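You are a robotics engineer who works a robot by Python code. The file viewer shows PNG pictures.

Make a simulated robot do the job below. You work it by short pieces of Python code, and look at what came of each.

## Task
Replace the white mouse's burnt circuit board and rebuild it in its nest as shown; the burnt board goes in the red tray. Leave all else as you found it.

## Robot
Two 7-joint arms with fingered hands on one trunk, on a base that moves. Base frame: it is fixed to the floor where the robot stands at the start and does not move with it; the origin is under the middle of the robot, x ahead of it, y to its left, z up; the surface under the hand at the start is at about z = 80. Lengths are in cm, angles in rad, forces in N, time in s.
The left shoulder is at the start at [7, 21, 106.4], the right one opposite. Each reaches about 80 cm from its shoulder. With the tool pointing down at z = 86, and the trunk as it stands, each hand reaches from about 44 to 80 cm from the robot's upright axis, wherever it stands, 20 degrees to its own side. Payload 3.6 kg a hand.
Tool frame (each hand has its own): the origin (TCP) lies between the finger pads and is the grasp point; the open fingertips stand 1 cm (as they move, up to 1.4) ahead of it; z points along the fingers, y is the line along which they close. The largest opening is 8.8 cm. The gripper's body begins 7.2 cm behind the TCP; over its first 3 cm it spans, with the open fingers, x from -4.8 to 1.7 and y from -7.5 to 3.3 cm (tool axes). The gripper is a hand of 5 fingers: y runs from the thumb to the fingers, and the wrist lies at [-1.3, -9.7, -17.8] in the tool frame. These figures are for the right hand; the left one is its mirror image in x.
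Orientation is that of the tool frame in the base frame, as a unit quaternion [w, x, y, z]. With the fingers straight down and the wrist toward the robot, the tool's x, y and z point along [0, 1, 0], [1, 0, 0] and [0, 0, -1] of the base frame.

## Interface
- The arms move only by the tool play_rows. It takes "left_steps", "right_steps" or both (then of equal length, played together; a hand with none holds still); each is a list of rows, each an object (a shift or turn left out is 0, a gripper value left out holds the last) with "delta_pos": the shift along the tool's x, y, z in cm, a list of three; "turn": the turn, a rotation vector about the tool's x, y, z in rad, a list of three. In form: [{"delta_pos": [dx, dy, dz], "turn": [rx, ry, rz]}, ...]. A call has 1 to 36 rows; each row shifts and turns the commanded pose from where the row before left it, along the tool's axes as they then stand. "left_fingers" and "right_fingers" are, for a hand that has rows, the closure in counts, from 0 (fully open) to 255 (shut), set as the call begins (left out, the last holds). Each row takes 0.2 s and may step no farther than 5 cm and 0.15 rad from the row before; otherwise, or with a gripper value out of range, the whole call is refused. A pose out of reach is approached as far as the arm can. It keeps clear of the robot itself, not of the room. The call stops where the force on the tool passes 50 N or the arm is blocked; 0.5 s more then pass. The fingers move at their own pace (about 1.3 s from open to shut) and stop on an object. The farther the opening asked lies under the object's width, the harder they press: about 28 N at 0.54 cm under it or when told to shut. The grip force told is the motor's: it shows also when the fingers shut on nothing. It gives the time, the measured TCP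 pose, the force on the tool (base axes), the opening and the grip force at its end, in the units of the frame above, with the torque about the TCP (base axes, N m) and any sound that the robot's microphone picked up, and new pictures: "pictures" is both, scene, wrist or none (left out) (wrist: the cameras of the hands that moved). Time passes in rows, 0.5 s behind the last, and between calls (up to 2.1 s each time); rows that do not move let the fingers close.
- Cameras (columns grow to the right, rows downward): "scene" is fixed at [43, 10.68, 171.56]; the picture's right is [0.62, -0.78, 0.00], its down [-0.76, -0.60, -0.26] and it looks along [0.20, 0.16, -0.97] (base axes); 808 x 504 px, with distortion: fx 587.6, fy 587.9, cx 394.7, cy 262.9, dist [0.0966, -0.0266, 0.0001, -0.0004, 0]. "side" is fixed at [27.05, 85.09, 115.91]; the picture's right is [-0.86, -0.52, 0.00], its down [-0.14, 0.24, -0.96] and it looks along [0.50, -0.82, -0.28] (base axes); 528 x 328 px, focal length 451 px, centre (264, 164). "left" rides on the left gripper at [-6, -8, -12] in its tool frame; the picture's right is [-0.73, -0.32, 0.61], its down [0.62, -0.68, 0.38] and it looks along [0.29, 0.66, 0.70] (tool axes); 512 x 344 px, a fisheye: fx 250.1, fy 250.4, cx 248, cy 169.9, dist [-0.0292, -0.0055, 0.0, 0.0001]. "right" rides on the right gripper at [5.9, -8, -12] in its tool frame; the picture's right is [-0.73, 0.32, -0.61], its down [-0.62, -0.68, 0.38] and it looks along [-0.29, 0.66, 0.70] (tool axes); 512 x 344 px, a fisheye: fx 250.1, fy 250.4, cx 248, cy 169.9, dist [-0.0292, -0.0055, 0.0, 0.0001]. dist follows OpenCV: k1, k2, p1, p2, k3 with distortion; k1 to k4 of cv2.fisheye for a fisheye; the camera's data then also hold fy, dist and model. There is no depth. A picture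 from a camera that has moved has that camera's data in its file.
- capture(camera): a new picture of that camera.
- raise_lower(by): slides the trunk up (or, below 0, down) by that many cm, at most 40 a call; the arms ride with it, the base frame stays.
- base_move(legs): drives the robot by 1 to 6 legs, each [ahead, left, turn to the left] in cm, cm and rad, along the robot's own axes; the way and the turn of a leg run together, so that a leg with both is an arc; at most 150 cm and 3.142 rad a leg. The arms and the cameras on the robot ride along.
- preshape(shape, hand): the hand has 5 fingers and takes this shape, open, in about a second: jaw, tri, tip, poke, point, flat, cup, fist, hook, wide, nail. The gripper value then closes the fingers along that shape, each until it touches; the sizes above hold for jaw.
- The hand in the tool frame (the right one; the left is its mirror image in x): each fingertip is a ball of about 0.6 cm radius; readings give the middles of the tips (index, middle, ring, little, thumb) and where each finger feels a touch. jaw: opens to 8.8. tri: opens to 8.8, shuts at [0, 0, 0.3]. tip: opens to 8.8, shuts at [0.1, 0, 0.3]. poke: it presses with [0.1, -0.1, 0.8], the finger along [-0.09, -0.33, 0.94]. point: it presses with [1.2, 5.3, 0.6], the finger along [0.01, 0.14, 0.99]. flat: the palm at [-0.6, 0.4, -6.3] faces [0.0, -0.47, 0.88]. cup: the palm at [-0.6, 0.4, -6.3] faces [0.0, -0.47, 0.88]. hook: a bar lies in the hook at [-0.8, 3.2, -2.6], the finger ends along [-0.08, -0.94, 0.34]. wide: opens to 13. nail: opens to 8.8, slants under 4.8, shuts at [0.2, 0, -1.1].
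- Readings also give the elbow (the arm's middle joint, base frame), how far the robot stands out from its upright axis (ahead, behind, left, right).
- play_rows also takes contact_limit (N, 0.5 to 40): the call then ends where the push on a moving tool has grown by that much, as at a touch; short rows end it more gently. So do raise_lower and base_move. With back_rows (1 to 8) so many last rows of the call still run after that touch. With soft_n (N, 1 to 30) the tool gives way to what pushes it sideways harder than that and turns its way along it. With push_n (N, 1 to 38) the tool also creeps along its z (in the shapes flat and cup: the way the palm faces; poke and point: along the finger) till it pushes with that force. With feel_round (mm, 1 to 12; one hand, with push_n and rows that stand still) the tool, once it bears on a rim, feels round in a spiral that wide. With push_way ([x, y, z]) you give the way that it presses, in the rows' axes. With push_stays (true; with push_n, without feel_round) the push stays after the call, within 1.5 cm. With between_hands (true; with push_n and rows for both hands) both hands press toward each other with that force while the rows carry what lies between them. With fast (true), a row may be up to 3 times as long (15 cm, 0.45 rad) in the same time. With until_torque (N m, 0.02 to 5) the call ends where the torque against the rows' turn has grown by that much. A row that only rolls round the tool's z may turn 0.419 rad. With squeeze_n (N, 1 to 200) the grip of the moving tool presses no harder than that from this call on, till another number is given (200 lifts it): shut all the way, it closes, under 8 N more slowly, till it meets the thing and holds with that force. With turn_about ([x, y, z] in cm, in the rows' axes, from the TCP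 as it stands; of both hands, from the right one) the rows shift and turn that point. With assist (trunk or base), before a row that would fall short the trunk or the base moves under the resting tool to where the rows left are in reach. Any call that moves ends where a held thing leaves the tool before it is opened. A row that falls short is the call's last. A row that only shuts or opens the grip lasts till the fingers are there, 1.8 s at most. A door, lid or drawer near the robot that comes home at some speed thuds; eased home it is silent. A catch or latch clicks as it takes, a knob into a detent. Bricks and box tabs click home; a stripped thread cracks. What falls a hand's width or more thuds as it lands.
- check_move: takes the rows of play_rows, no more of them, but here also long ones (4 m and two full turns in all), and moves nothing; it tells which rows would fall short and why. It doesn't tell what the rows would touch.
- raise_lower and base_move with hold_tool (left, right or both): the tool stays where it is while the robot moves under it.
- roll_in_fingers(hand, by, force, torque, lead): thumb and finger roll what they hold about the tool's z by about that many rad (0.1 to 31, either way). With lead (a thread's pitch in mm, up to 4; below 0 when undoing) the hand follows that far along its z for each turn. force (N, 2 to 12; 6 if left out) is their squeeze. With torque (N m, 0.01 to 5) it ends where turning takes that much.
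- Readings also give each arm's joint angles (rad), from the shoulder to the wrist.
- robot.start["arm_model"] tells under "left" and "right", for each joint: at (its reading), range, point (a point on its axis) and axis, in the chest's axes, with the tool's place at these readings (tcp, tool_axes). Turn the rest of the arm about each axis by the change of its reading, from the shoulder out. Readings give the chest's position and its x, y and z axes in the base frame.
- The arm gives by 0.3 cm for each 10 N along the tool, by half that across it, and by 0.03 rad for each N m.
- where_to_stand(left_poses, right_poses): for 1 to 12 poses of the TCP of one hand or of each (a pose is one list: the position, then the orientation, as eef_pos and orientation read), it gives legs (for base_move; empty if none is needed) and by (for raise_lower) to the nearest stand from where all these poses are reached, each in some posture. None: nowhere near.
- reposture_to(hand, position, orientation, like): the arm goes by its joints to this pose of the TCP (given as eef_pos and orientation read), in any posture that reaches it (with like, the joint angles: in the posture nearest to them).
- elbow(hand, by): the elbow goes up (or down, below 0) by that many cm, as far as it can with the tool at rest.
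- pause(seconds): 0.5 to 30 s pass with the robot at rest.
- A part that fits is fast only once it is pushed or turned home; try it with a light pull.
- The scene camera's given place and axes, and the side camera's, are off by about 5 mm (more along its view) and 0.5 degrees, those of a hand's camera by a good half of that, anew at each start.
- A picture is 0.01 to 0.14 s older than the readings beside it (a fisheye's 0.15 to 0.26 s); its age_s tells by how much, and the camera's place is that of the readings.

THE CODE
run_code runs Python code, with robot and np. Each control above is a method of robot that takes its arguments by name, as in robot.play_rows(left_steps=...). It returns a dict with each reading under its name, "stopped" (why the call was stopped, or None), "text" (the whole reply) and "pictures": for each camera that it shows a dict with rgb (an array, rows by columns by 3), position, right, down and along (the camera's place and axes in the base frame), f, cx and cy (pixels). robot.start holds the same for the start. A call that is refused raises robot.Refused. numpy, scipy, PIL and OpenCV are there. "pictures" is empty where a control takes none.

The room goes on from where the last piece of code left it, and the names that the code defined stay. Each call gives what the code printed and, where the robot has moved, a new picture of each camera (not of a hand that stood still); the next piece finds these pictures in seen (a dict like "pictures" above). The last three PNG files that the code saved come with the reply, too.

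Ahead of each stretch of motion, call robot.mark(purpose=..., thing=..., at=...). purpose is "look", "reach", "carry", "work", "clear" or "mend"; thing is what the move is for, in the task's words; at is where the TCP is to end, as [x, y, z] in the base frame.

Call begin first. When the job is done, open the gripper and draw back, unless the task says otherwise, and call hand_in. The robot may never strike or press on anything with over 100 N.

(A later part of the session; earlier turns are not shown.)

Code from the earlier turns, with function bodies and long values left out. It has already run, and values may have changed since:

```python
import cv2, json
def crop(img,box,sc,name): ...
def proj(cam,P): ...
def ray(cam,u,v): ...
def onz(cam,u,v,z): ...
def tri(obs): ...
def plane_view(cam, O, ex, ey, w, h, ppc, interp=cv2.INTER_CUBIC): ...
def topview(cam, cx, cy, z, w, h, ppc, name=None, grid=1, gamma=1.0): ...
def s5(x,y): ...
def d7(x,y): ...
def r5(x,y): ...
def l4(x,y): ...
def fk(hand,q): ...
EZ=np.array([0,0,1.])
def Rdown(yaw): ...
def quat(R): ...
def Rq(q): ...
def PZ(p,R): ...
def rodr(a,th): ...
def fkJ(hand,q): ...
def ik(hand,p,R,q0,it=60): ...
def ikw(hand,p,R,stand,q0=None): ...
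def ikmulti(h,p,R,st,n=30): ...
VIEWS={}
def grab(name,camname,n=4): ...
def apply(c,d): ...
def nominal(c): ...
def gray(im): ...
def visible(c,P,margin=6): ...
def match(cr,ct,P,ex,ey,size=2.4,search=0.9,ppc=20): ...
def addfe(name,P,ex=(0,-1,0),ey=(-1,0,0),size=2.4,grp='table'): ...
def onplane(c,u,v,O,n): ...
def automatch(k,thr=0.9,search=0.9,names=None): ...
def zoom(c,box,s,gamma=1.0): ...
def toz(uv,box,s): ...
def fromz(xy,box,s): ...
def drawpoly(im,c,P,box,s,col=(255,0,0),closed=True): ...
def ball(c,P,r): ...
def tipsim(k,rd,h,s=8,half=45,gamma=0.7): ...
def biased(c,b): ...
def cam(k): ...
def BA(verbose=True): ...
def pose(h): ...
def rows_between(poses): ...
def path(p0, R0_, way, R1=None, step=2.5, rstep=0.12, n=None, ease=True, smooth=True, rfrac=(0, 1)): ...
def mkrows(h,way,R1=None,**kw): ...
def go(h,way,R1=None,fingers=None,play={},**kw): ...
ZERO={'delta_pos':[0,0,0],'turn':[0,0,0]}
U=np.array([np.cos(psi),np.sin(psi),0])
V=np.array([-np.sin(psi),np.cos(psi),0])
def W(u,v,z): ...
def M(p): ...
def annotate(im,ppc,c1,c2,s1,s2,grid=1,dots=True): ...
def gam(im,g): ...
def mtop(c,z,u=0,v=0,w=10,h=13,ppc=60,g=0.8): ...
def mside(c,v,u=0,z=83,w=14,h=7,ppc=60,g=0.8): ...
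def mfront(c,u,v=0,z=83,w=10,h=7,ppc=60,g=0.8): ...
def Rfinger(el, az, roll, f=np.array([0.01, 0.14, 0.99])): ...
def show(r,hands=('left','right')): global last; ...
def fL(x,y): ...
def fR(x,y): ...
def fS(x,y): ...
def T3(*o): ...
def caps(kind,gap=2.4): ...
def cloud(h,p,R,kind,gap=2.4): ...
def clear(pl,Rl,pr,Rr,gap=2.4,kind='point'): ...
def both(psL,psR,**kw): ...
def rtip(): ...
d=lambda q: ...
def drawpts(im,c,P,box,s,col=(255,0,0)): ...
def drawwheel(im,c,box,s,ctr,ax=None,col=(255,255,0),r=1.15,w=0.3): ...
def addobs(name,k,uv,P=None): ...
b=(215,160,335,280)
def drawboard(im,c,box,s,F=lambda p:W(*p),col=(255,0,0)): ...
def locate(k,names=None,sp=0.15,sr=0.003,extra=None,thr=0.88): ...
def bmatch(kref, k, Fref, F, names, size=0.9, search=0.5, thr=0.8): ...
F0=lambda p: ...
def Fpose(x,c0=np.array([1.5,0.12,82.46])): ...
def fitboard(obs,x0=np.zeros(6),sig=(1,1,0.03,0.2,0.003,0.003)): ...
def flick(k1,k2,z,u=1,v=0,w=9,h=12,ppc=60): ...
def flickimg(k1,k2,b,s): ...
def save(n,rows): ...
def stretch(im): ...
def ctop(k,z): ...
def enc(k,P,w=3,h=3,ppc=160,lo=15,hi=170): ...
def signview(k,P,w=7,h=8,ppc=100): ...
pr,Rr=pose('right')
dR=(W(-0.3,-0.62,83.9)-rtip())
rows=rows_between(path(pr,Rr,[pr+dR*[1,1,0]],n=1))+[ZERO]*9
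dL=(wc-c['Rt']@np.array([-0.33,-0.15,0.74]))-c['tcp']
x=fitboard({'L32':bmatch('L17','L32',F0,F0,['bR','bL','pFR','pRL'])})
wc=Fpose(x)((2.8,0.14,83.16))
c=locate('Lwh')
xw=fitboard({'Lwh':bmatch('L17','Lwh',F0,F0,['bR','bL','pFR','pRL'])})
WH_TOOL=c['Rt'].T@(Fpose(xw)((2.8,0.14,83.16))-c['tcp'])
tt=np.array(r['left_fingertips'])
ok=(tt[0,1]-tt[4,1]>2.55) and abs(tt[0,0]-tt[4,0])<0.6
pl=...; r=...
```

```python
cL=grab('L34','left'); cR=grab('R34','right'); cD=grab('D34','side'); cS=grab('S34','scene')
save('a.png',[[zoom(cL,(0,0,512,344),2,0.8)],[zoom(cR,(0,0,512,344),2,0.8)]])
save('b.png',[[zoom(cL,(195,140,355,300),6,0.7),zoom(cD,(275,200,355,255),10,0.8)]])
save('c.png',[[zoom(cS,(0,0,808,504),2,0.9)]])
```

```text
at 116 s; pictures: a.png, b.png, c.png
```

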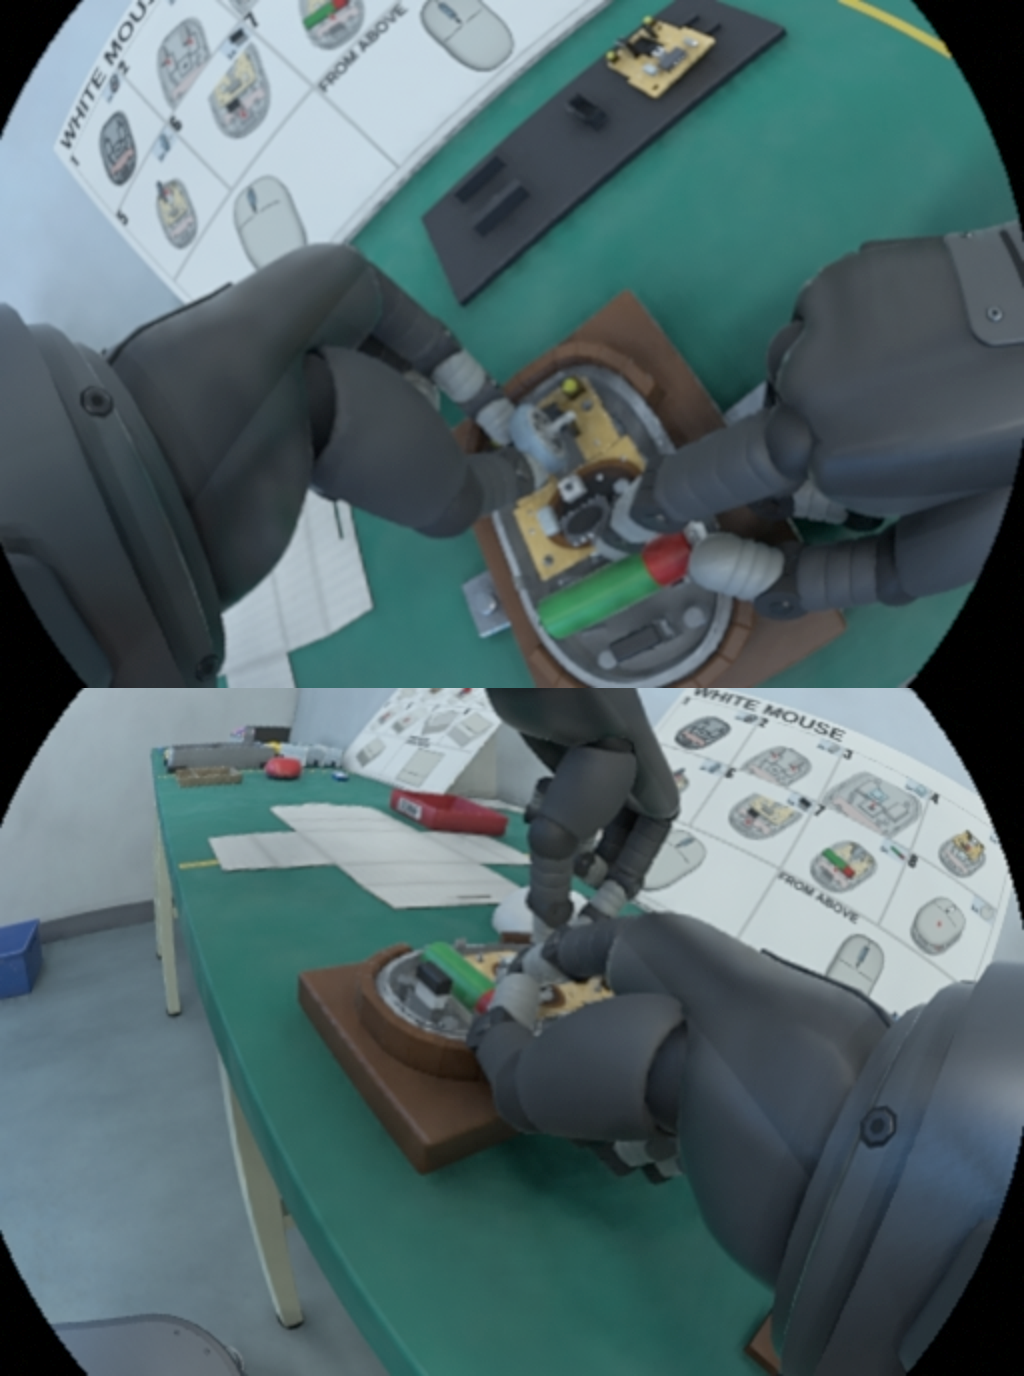

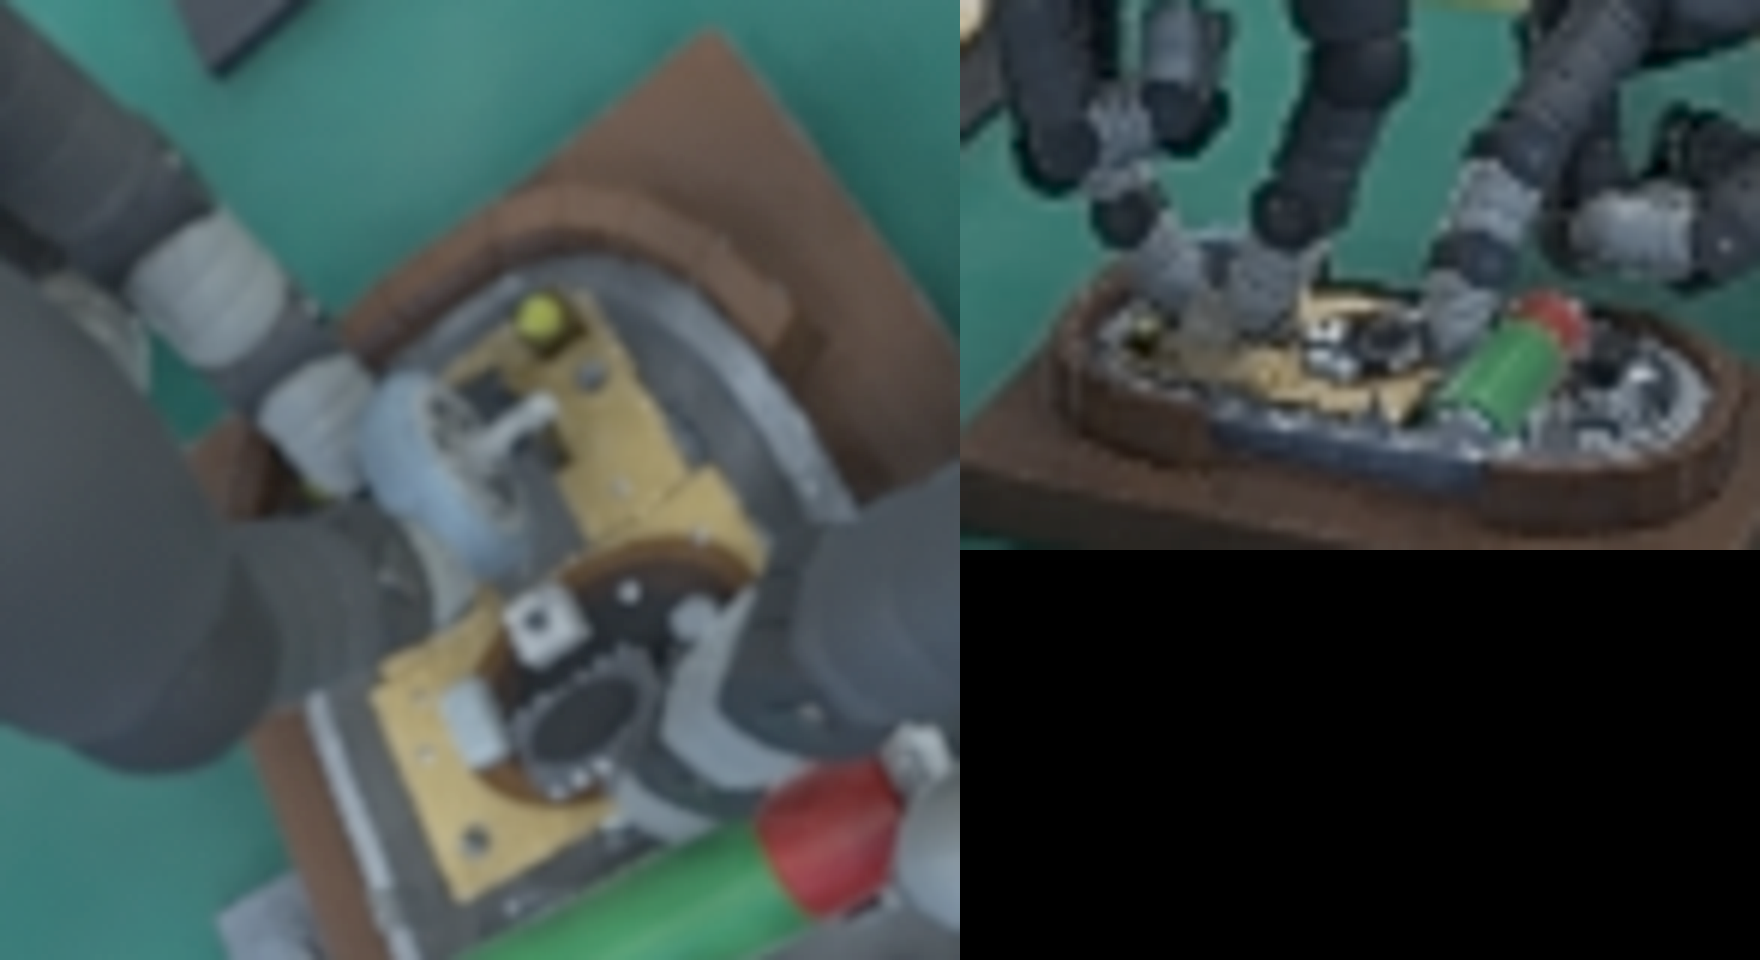

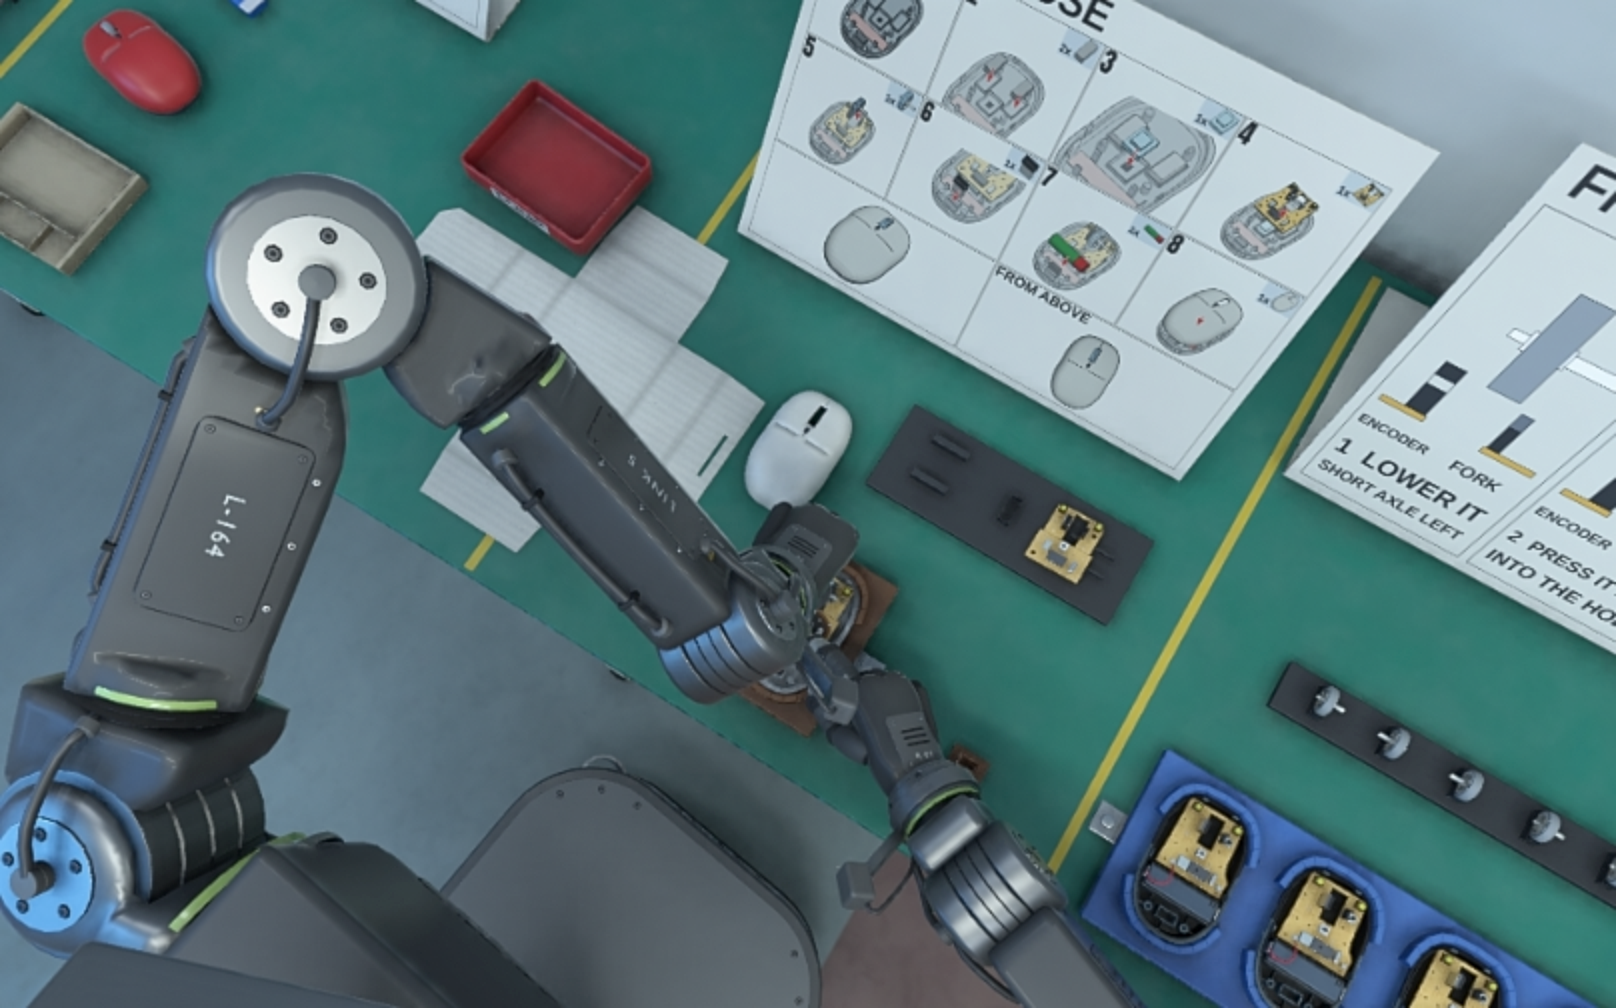

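```python
c=locate('L34')
p,R=c['tcp'],c['Rt']
tips=np.array(last['left_fingertips'])
b=(205,150,345,290); s=7
im=zoom(c,b,s,0.7)
for i in (0,4):
    P=p+R@tips[i]; print(M(P).round(2)); drawpoly(im,c,ball(c,P,0.55),b,s,(0,255,255))
drawwheel(im,c,b,s,W(2.8,0.14,83.16),w=0.36)
drawboard(im,c,b,s)
drawpoly(im,c,[W(2.25,0.62,83.66),W(3.35,0.62,83.66),W(3.35,1.05,83.66),W(2.25,1.05,83.66)],b,s,(255,0,255))
cD=cam('D34'); bd=(275,200,335,250); sd=16
imd=zoom(cD,bd,sd,0.8)
for i in (0,4):
    P=p+R@tips[i]; drawpoly(imd,cD,ball(cD,P,0.55),bd,sd,(0,255,255))
drawwheel(imd,cD,bd,sd,W(2.8,0.14,83.16),w=0.36)
drawpoly(imd,cD,[W(2.25,1.05,82.46),W(3.35,1.05,82.46),W(3.35,1.05,83.66),W(2.25,1.05,83.66)],bd,sd,(255,0,255))
save('a.png',[[im,imd]])
```

```text
L34 15 med 0.12 corr [ 0.047 -0.063 -0.099 -0.    -0.002  0.002] sd [0.02 0.03 0.03] tcp M [ 3.05  0.9  83.87]
[ 3.4   0.73 83.77]
[ 1.91  0.74 83.75]
at 116 s; pictures: a.png
```

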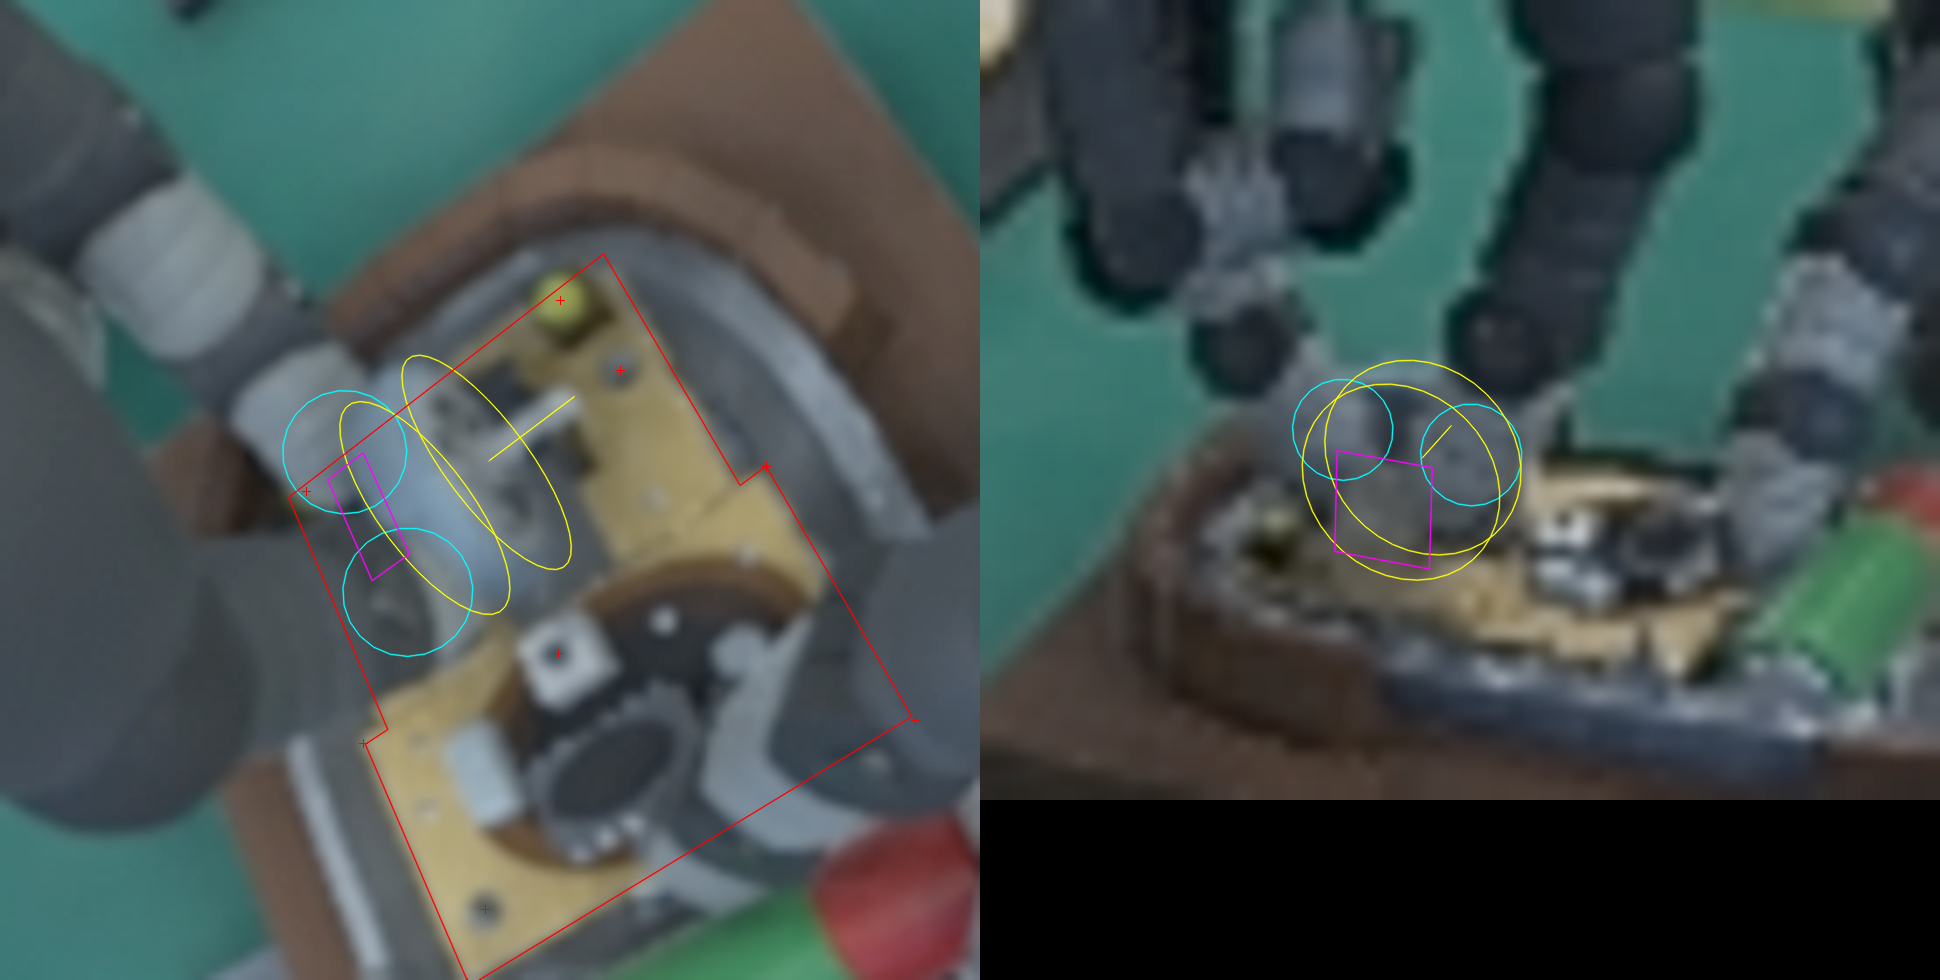

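```python
p,R=pose('left'); print(R.T@V)
robot.mark(purpose='work',thing='wheel',at=[float(a) for a in p-0.5*V])
d=R.T@(-V*0.06)
rows=[dict(ZERO) for i in range(2)]+[{'delta_pos':[float(a) for a in d],'turn':[0,0,0]} for i in range(10)]
r=robot.play_rows(left_steps=rows,squeeze_n=7,contact_limit=14); show(r)
cL=grab('L35','left'); cD=grab('D35','side'); c=locate('L35')
b=(205,150,345,290); s=6
im=zoom(c,b,s,0.7); drawwheel(im,c,b,s,W(2.8,0.14,83.16),w=0.36); drawboard(im,c,b,s)
save('a.png',[[zoom(cam('L34'),b,s,0.7),im],[zoom(VIEWS['D34'],(275,200,355,255),10,0.8),zoom(cD,(275,200,355,255),10,0.8)]])
```

```text
[0.99999293 0.00319446 0.00198188]
t 119.7 stopped: stopped in row 12 (left hand): the force on the tool changed by as much as was asked; the commanded pose now lies on the row's line, as far along as the tool got
  left [59.0, 20.06, 83.71] M [ 3.08  0.88 83.71] [-0.014, 0.659, 0.752, -0.01] F [-2.9, 9.1, 0.1] T [0.01, 0.02, 0.07] gap 1.02 grip 7.1 q [2.023, 0.319, -2.173, 2.176, 1.082, -1.225, 2.11]
  right [51.91, 14.32, 80.84] M [-4.65 -3.97 80.84] [-0.184, 0.36, 0.884, 0.235] F [-13.3, -5.7, 16.8] T [0.8, -0.84, 0.32] gap 0.0 grip 0.1 q [1.122, 1.0, -1.621, 2.279, -2.318, 0.367, -2.222]
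  | left_touch: [[-0.37, 0.49, 0.21], -, -, -, [-0.11, -0.85, 0.13]]
  | right_still pressing with: 18
  | right_touch: [[0.96, 5.65, 0.22], -, -, -, -]
  | stopped in row 12 (left hand): the force on the tool changed by as much as was asked; the commanded pose now lies on the row's line, as far along as the tool got
L35 15 med 0.16 corr [-0.031 -0.124  0.181  0.001 -0.002  0.003] sd [0.02 0.03 0.03] tcp M [ 3.03  0.76 83.89]
at 120 s; pictures: scene, right, side, a.png
```

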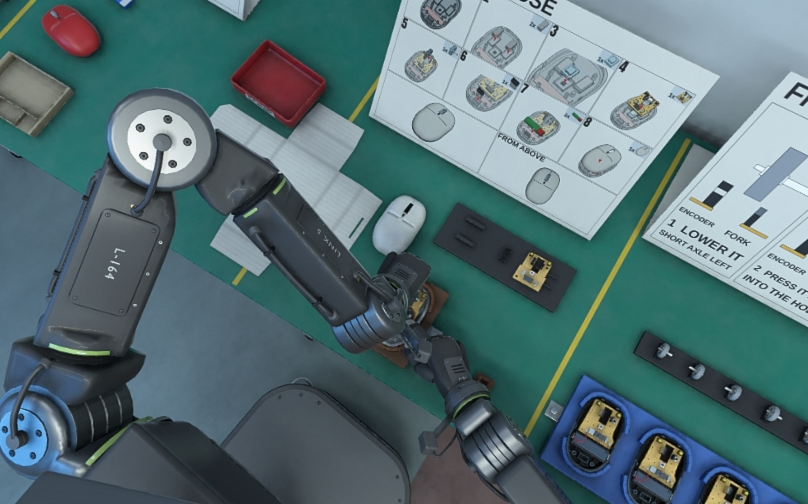

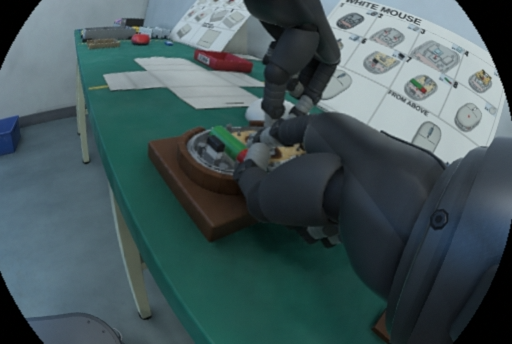

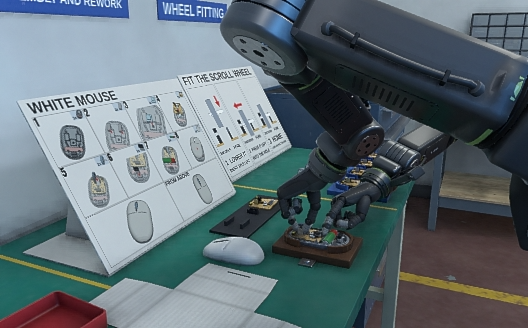

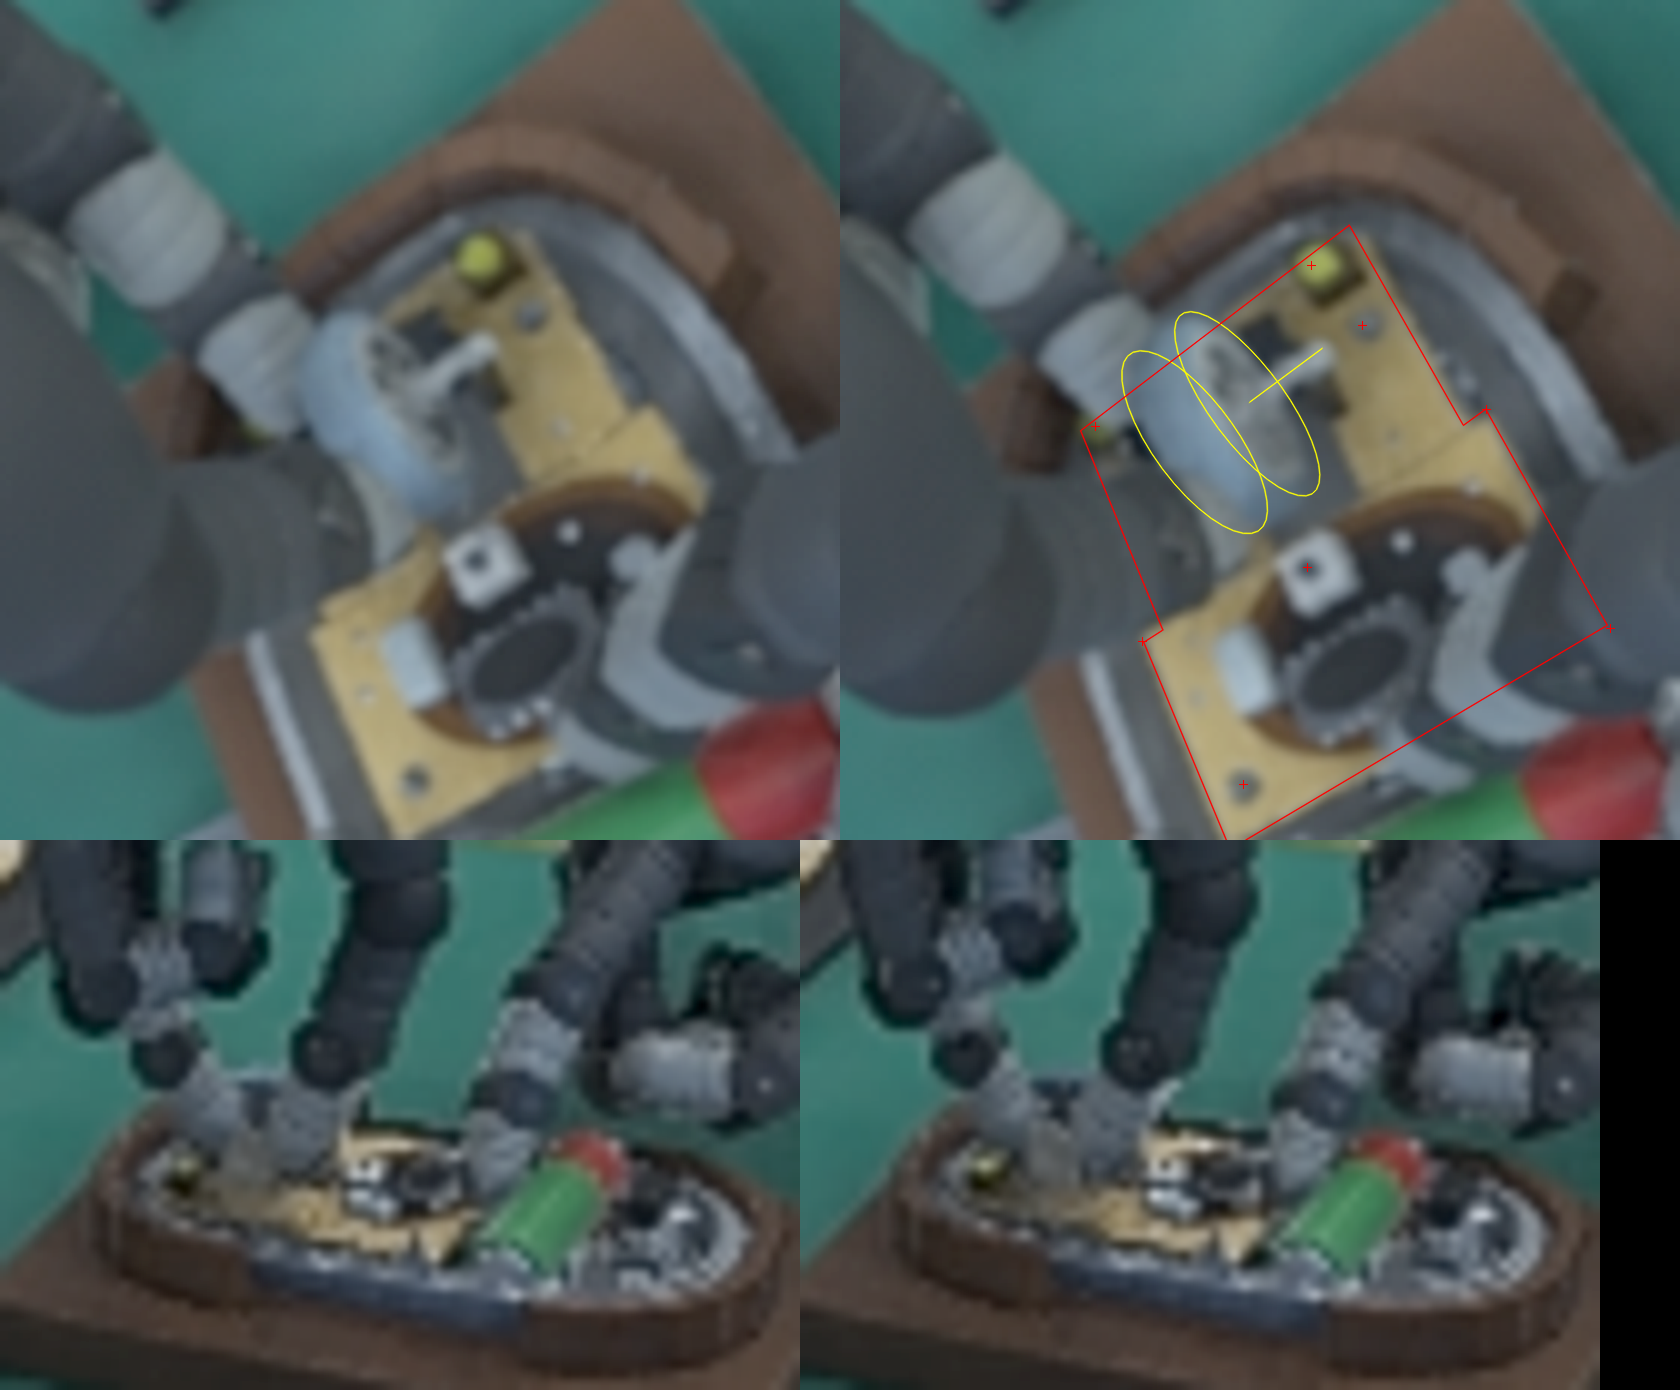

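```python
b=(245,180,305,250); s=13
ims=[]
for k in ['L34','L35']:
    ims.append(zoom(cam(k),b,s,0.8))
def st(c,ctr,w=4.2,ppc=190):
    d=ctr-c['position']; d/=np.linalg.norm(d); ex=-V-d*(-V@d); ex/=np.linalg.norm(ex); ey=np.cross(d,ex)
    im=plane_view(c,ctr,ex,ey,w,w,ppc).astype(float); lo,hi=np.percentile(im,[0.5,99.5]); return np.clip((im-lo)/(hi-lo)*255,0,255).astype(np.uint8)
grab('L35b','left',n=10); locate('L35b')
save('a.png',[ims,[st(cam('L34'),W(2.8,0.14,83.16)),st(cam('L35b'),W(2.8,0.06,83.16))]])
o=bmatch('L17','L35b',F0,F0,['bR','bL','pFR','pRL','dpi']); xb=fitboard({'L35b':o})
o=bmatch('L17','L34',F0,F0,['bR','bL','pFR','pRL','dpi']); xb=fitboard({'L34':o})
print(M(cam('L35b')['position']))
```

```text
L35b 15 med 0.16 corr [-0.032 -0.124  0.18   0.001 -0.002  0.003] sd [0.02 0.03 0.03] tcp M [ 3.03  0.76 83.89]
board [-0.018 -0.018 -0.003 -0.014 -0.     0.   ] sd [0.016 0.014 0.027 0.005 0.003 0.003] res 0.29 {'L35b': ['bR', 'pFR', 'pRL', 'dpi']}
board [ 0.013  0.026 -0.003  0.004 -0.001  0.   ] sd [0.016 0.014 0.027 0.005 0.003 0.003] res 0.45 {'L34': ['bR', 'pFR', 'pRL', 'dpi']}
[-4.23028628 -5.41438699 95.95997018]
at 120 s; pictures: a.png
```

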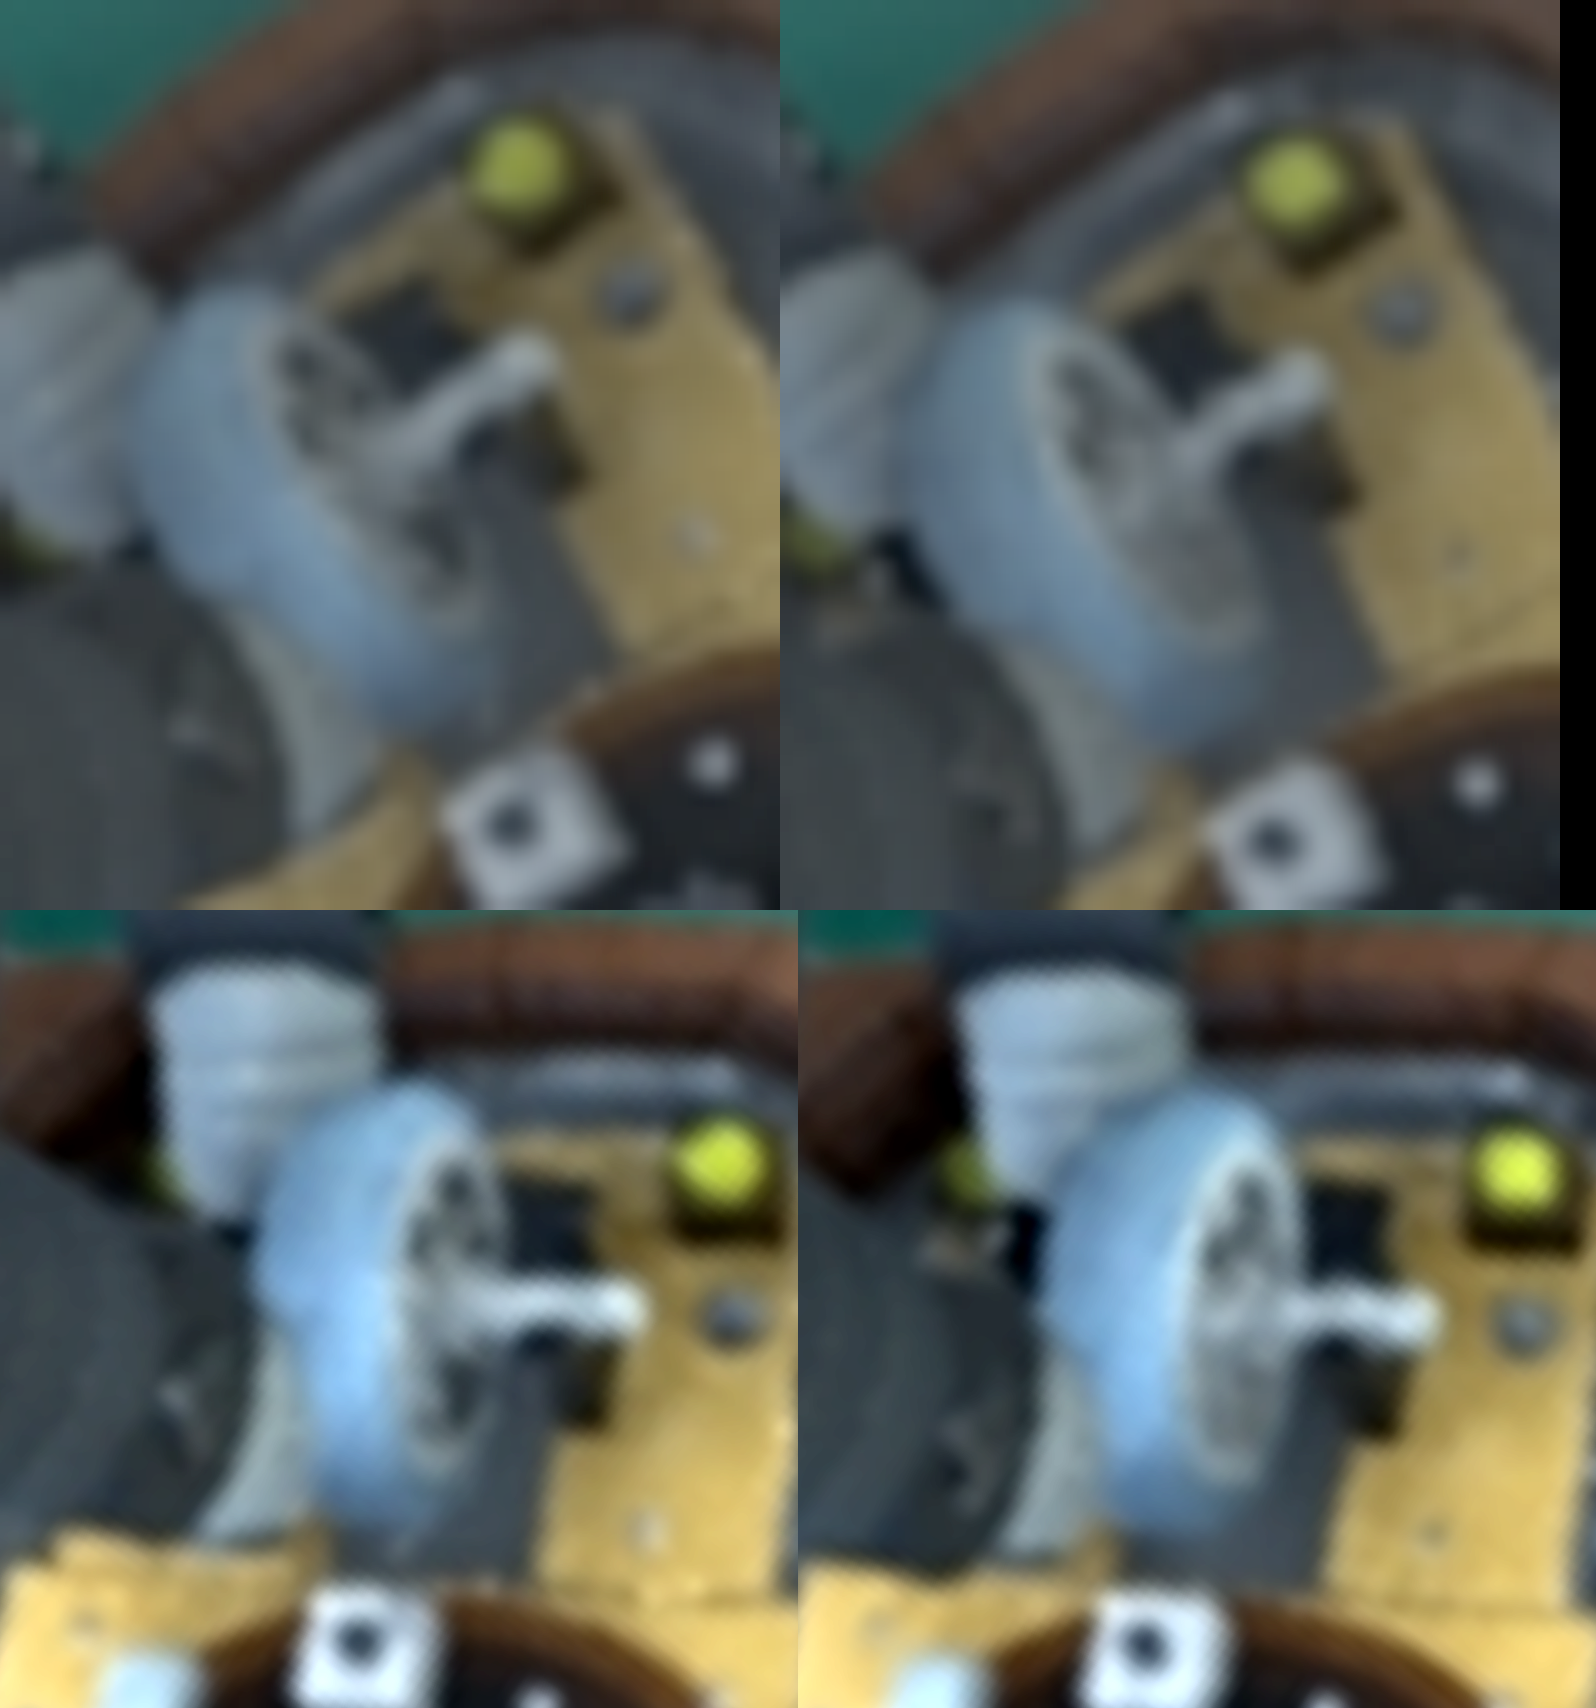

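```python
def st(c,ctr,w=4.2,ppc=95,ax=-V,g=0.7):
    d=ctr-c['position']; d/=np.linalg.norm(d); ex=ax-d*(ax@d); ex/=np.linalg.norm(ex); ey=np.cross(d,ex)
    im=plane_view(c,ctr,ex,ey,w,w,ppc).astype(float); lo,hi=np.percentile(im,[0.2,99.5]); return (np.clip((im-lo)/(hi-lo),0,1)**g*255).astype(np.uint8)
ks=['L10','L11','L12','L13','L14','L15','L16','L17','R10','R11','R12','R13','R15','R16','D11','D15']
ims=[]
for k in ks:
    c=cam(k); im=st(c,W(2.8,0.5,83.2)); im=np.ascontiguousarray(im); cv2.putText(im,k+' '+str(np.round(M(c['position'])).astype(int)),(4,18),0,0.6,(255,255,0),2); ims.append(im)
save('a.png',[ims[i:i+4] for i in range(0,16,4)])
# nearest views of the new board
Pn=W(17.8,-13.3,81.9); L=[]
for k,c in VIEWS.items():
    c=cam(k); uv=proj(c,Pn)[0]; h,w=c['rgb'].shape[:2]
    if 5<uv[0]<w-5 and 5<uv[1]<h-5 and (Pn-c['position'])@c['along']>0: L.append((np.linalg.norm(Pn-c['position'])/c['f'],k))
L.sort(); print([(round(a,3),k) for a,k in L[:24]])
ims=[]
for a,k in L[:16]:
    c=cam(k); im=np.ascontiguousarray(st(c,Pn,w=5,ppc=80)); cv2.putText(im,k+' '+str(np.round(M(c['position'])).astype(int)),(4,18),0,0.6,(255,255,0),2); ims.append(im)
save('b.png',[ims[i:i+4] for i in range(0,16,4)])
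```

```text
[(np.float64(0.107), 'L24'), (np.float64(0.109), 'L25'), (np.float64(0.109), 'L27'), (np.float64(0.109), 'L35'), (np.float64(0.109), 'L35b'), (np.float64(0.109), 'L26'), (np.float64(0.11), 'L28'), (np.float64(0.11), 'Lwh'), (np.float64(0.11), 'L34'), (np.float64(0.11), 'L23'), (np.float64(0.11), 'L33'), (np.float64(0.11), 'L22'), (np.float64(0.11), 'L32'), (np.float64(0.111), 'L18'), (np.float64(0.111), 'L19'), (np.float64(0.112), 'L30'), (np.float64(0.112), 'L29'), (np.float64(0.112), 'L31'), (np.float64(0.112), 'L21'), (np.float64(0.113), 'L20'), (np.float64(0.116), 'L16'), (np.float64(0.116), 'L17'), (np.float64(0.117), 'R1'), (np.float64(0.127), 'R18')]
at 120 s; pictures: a.png, b.png
```

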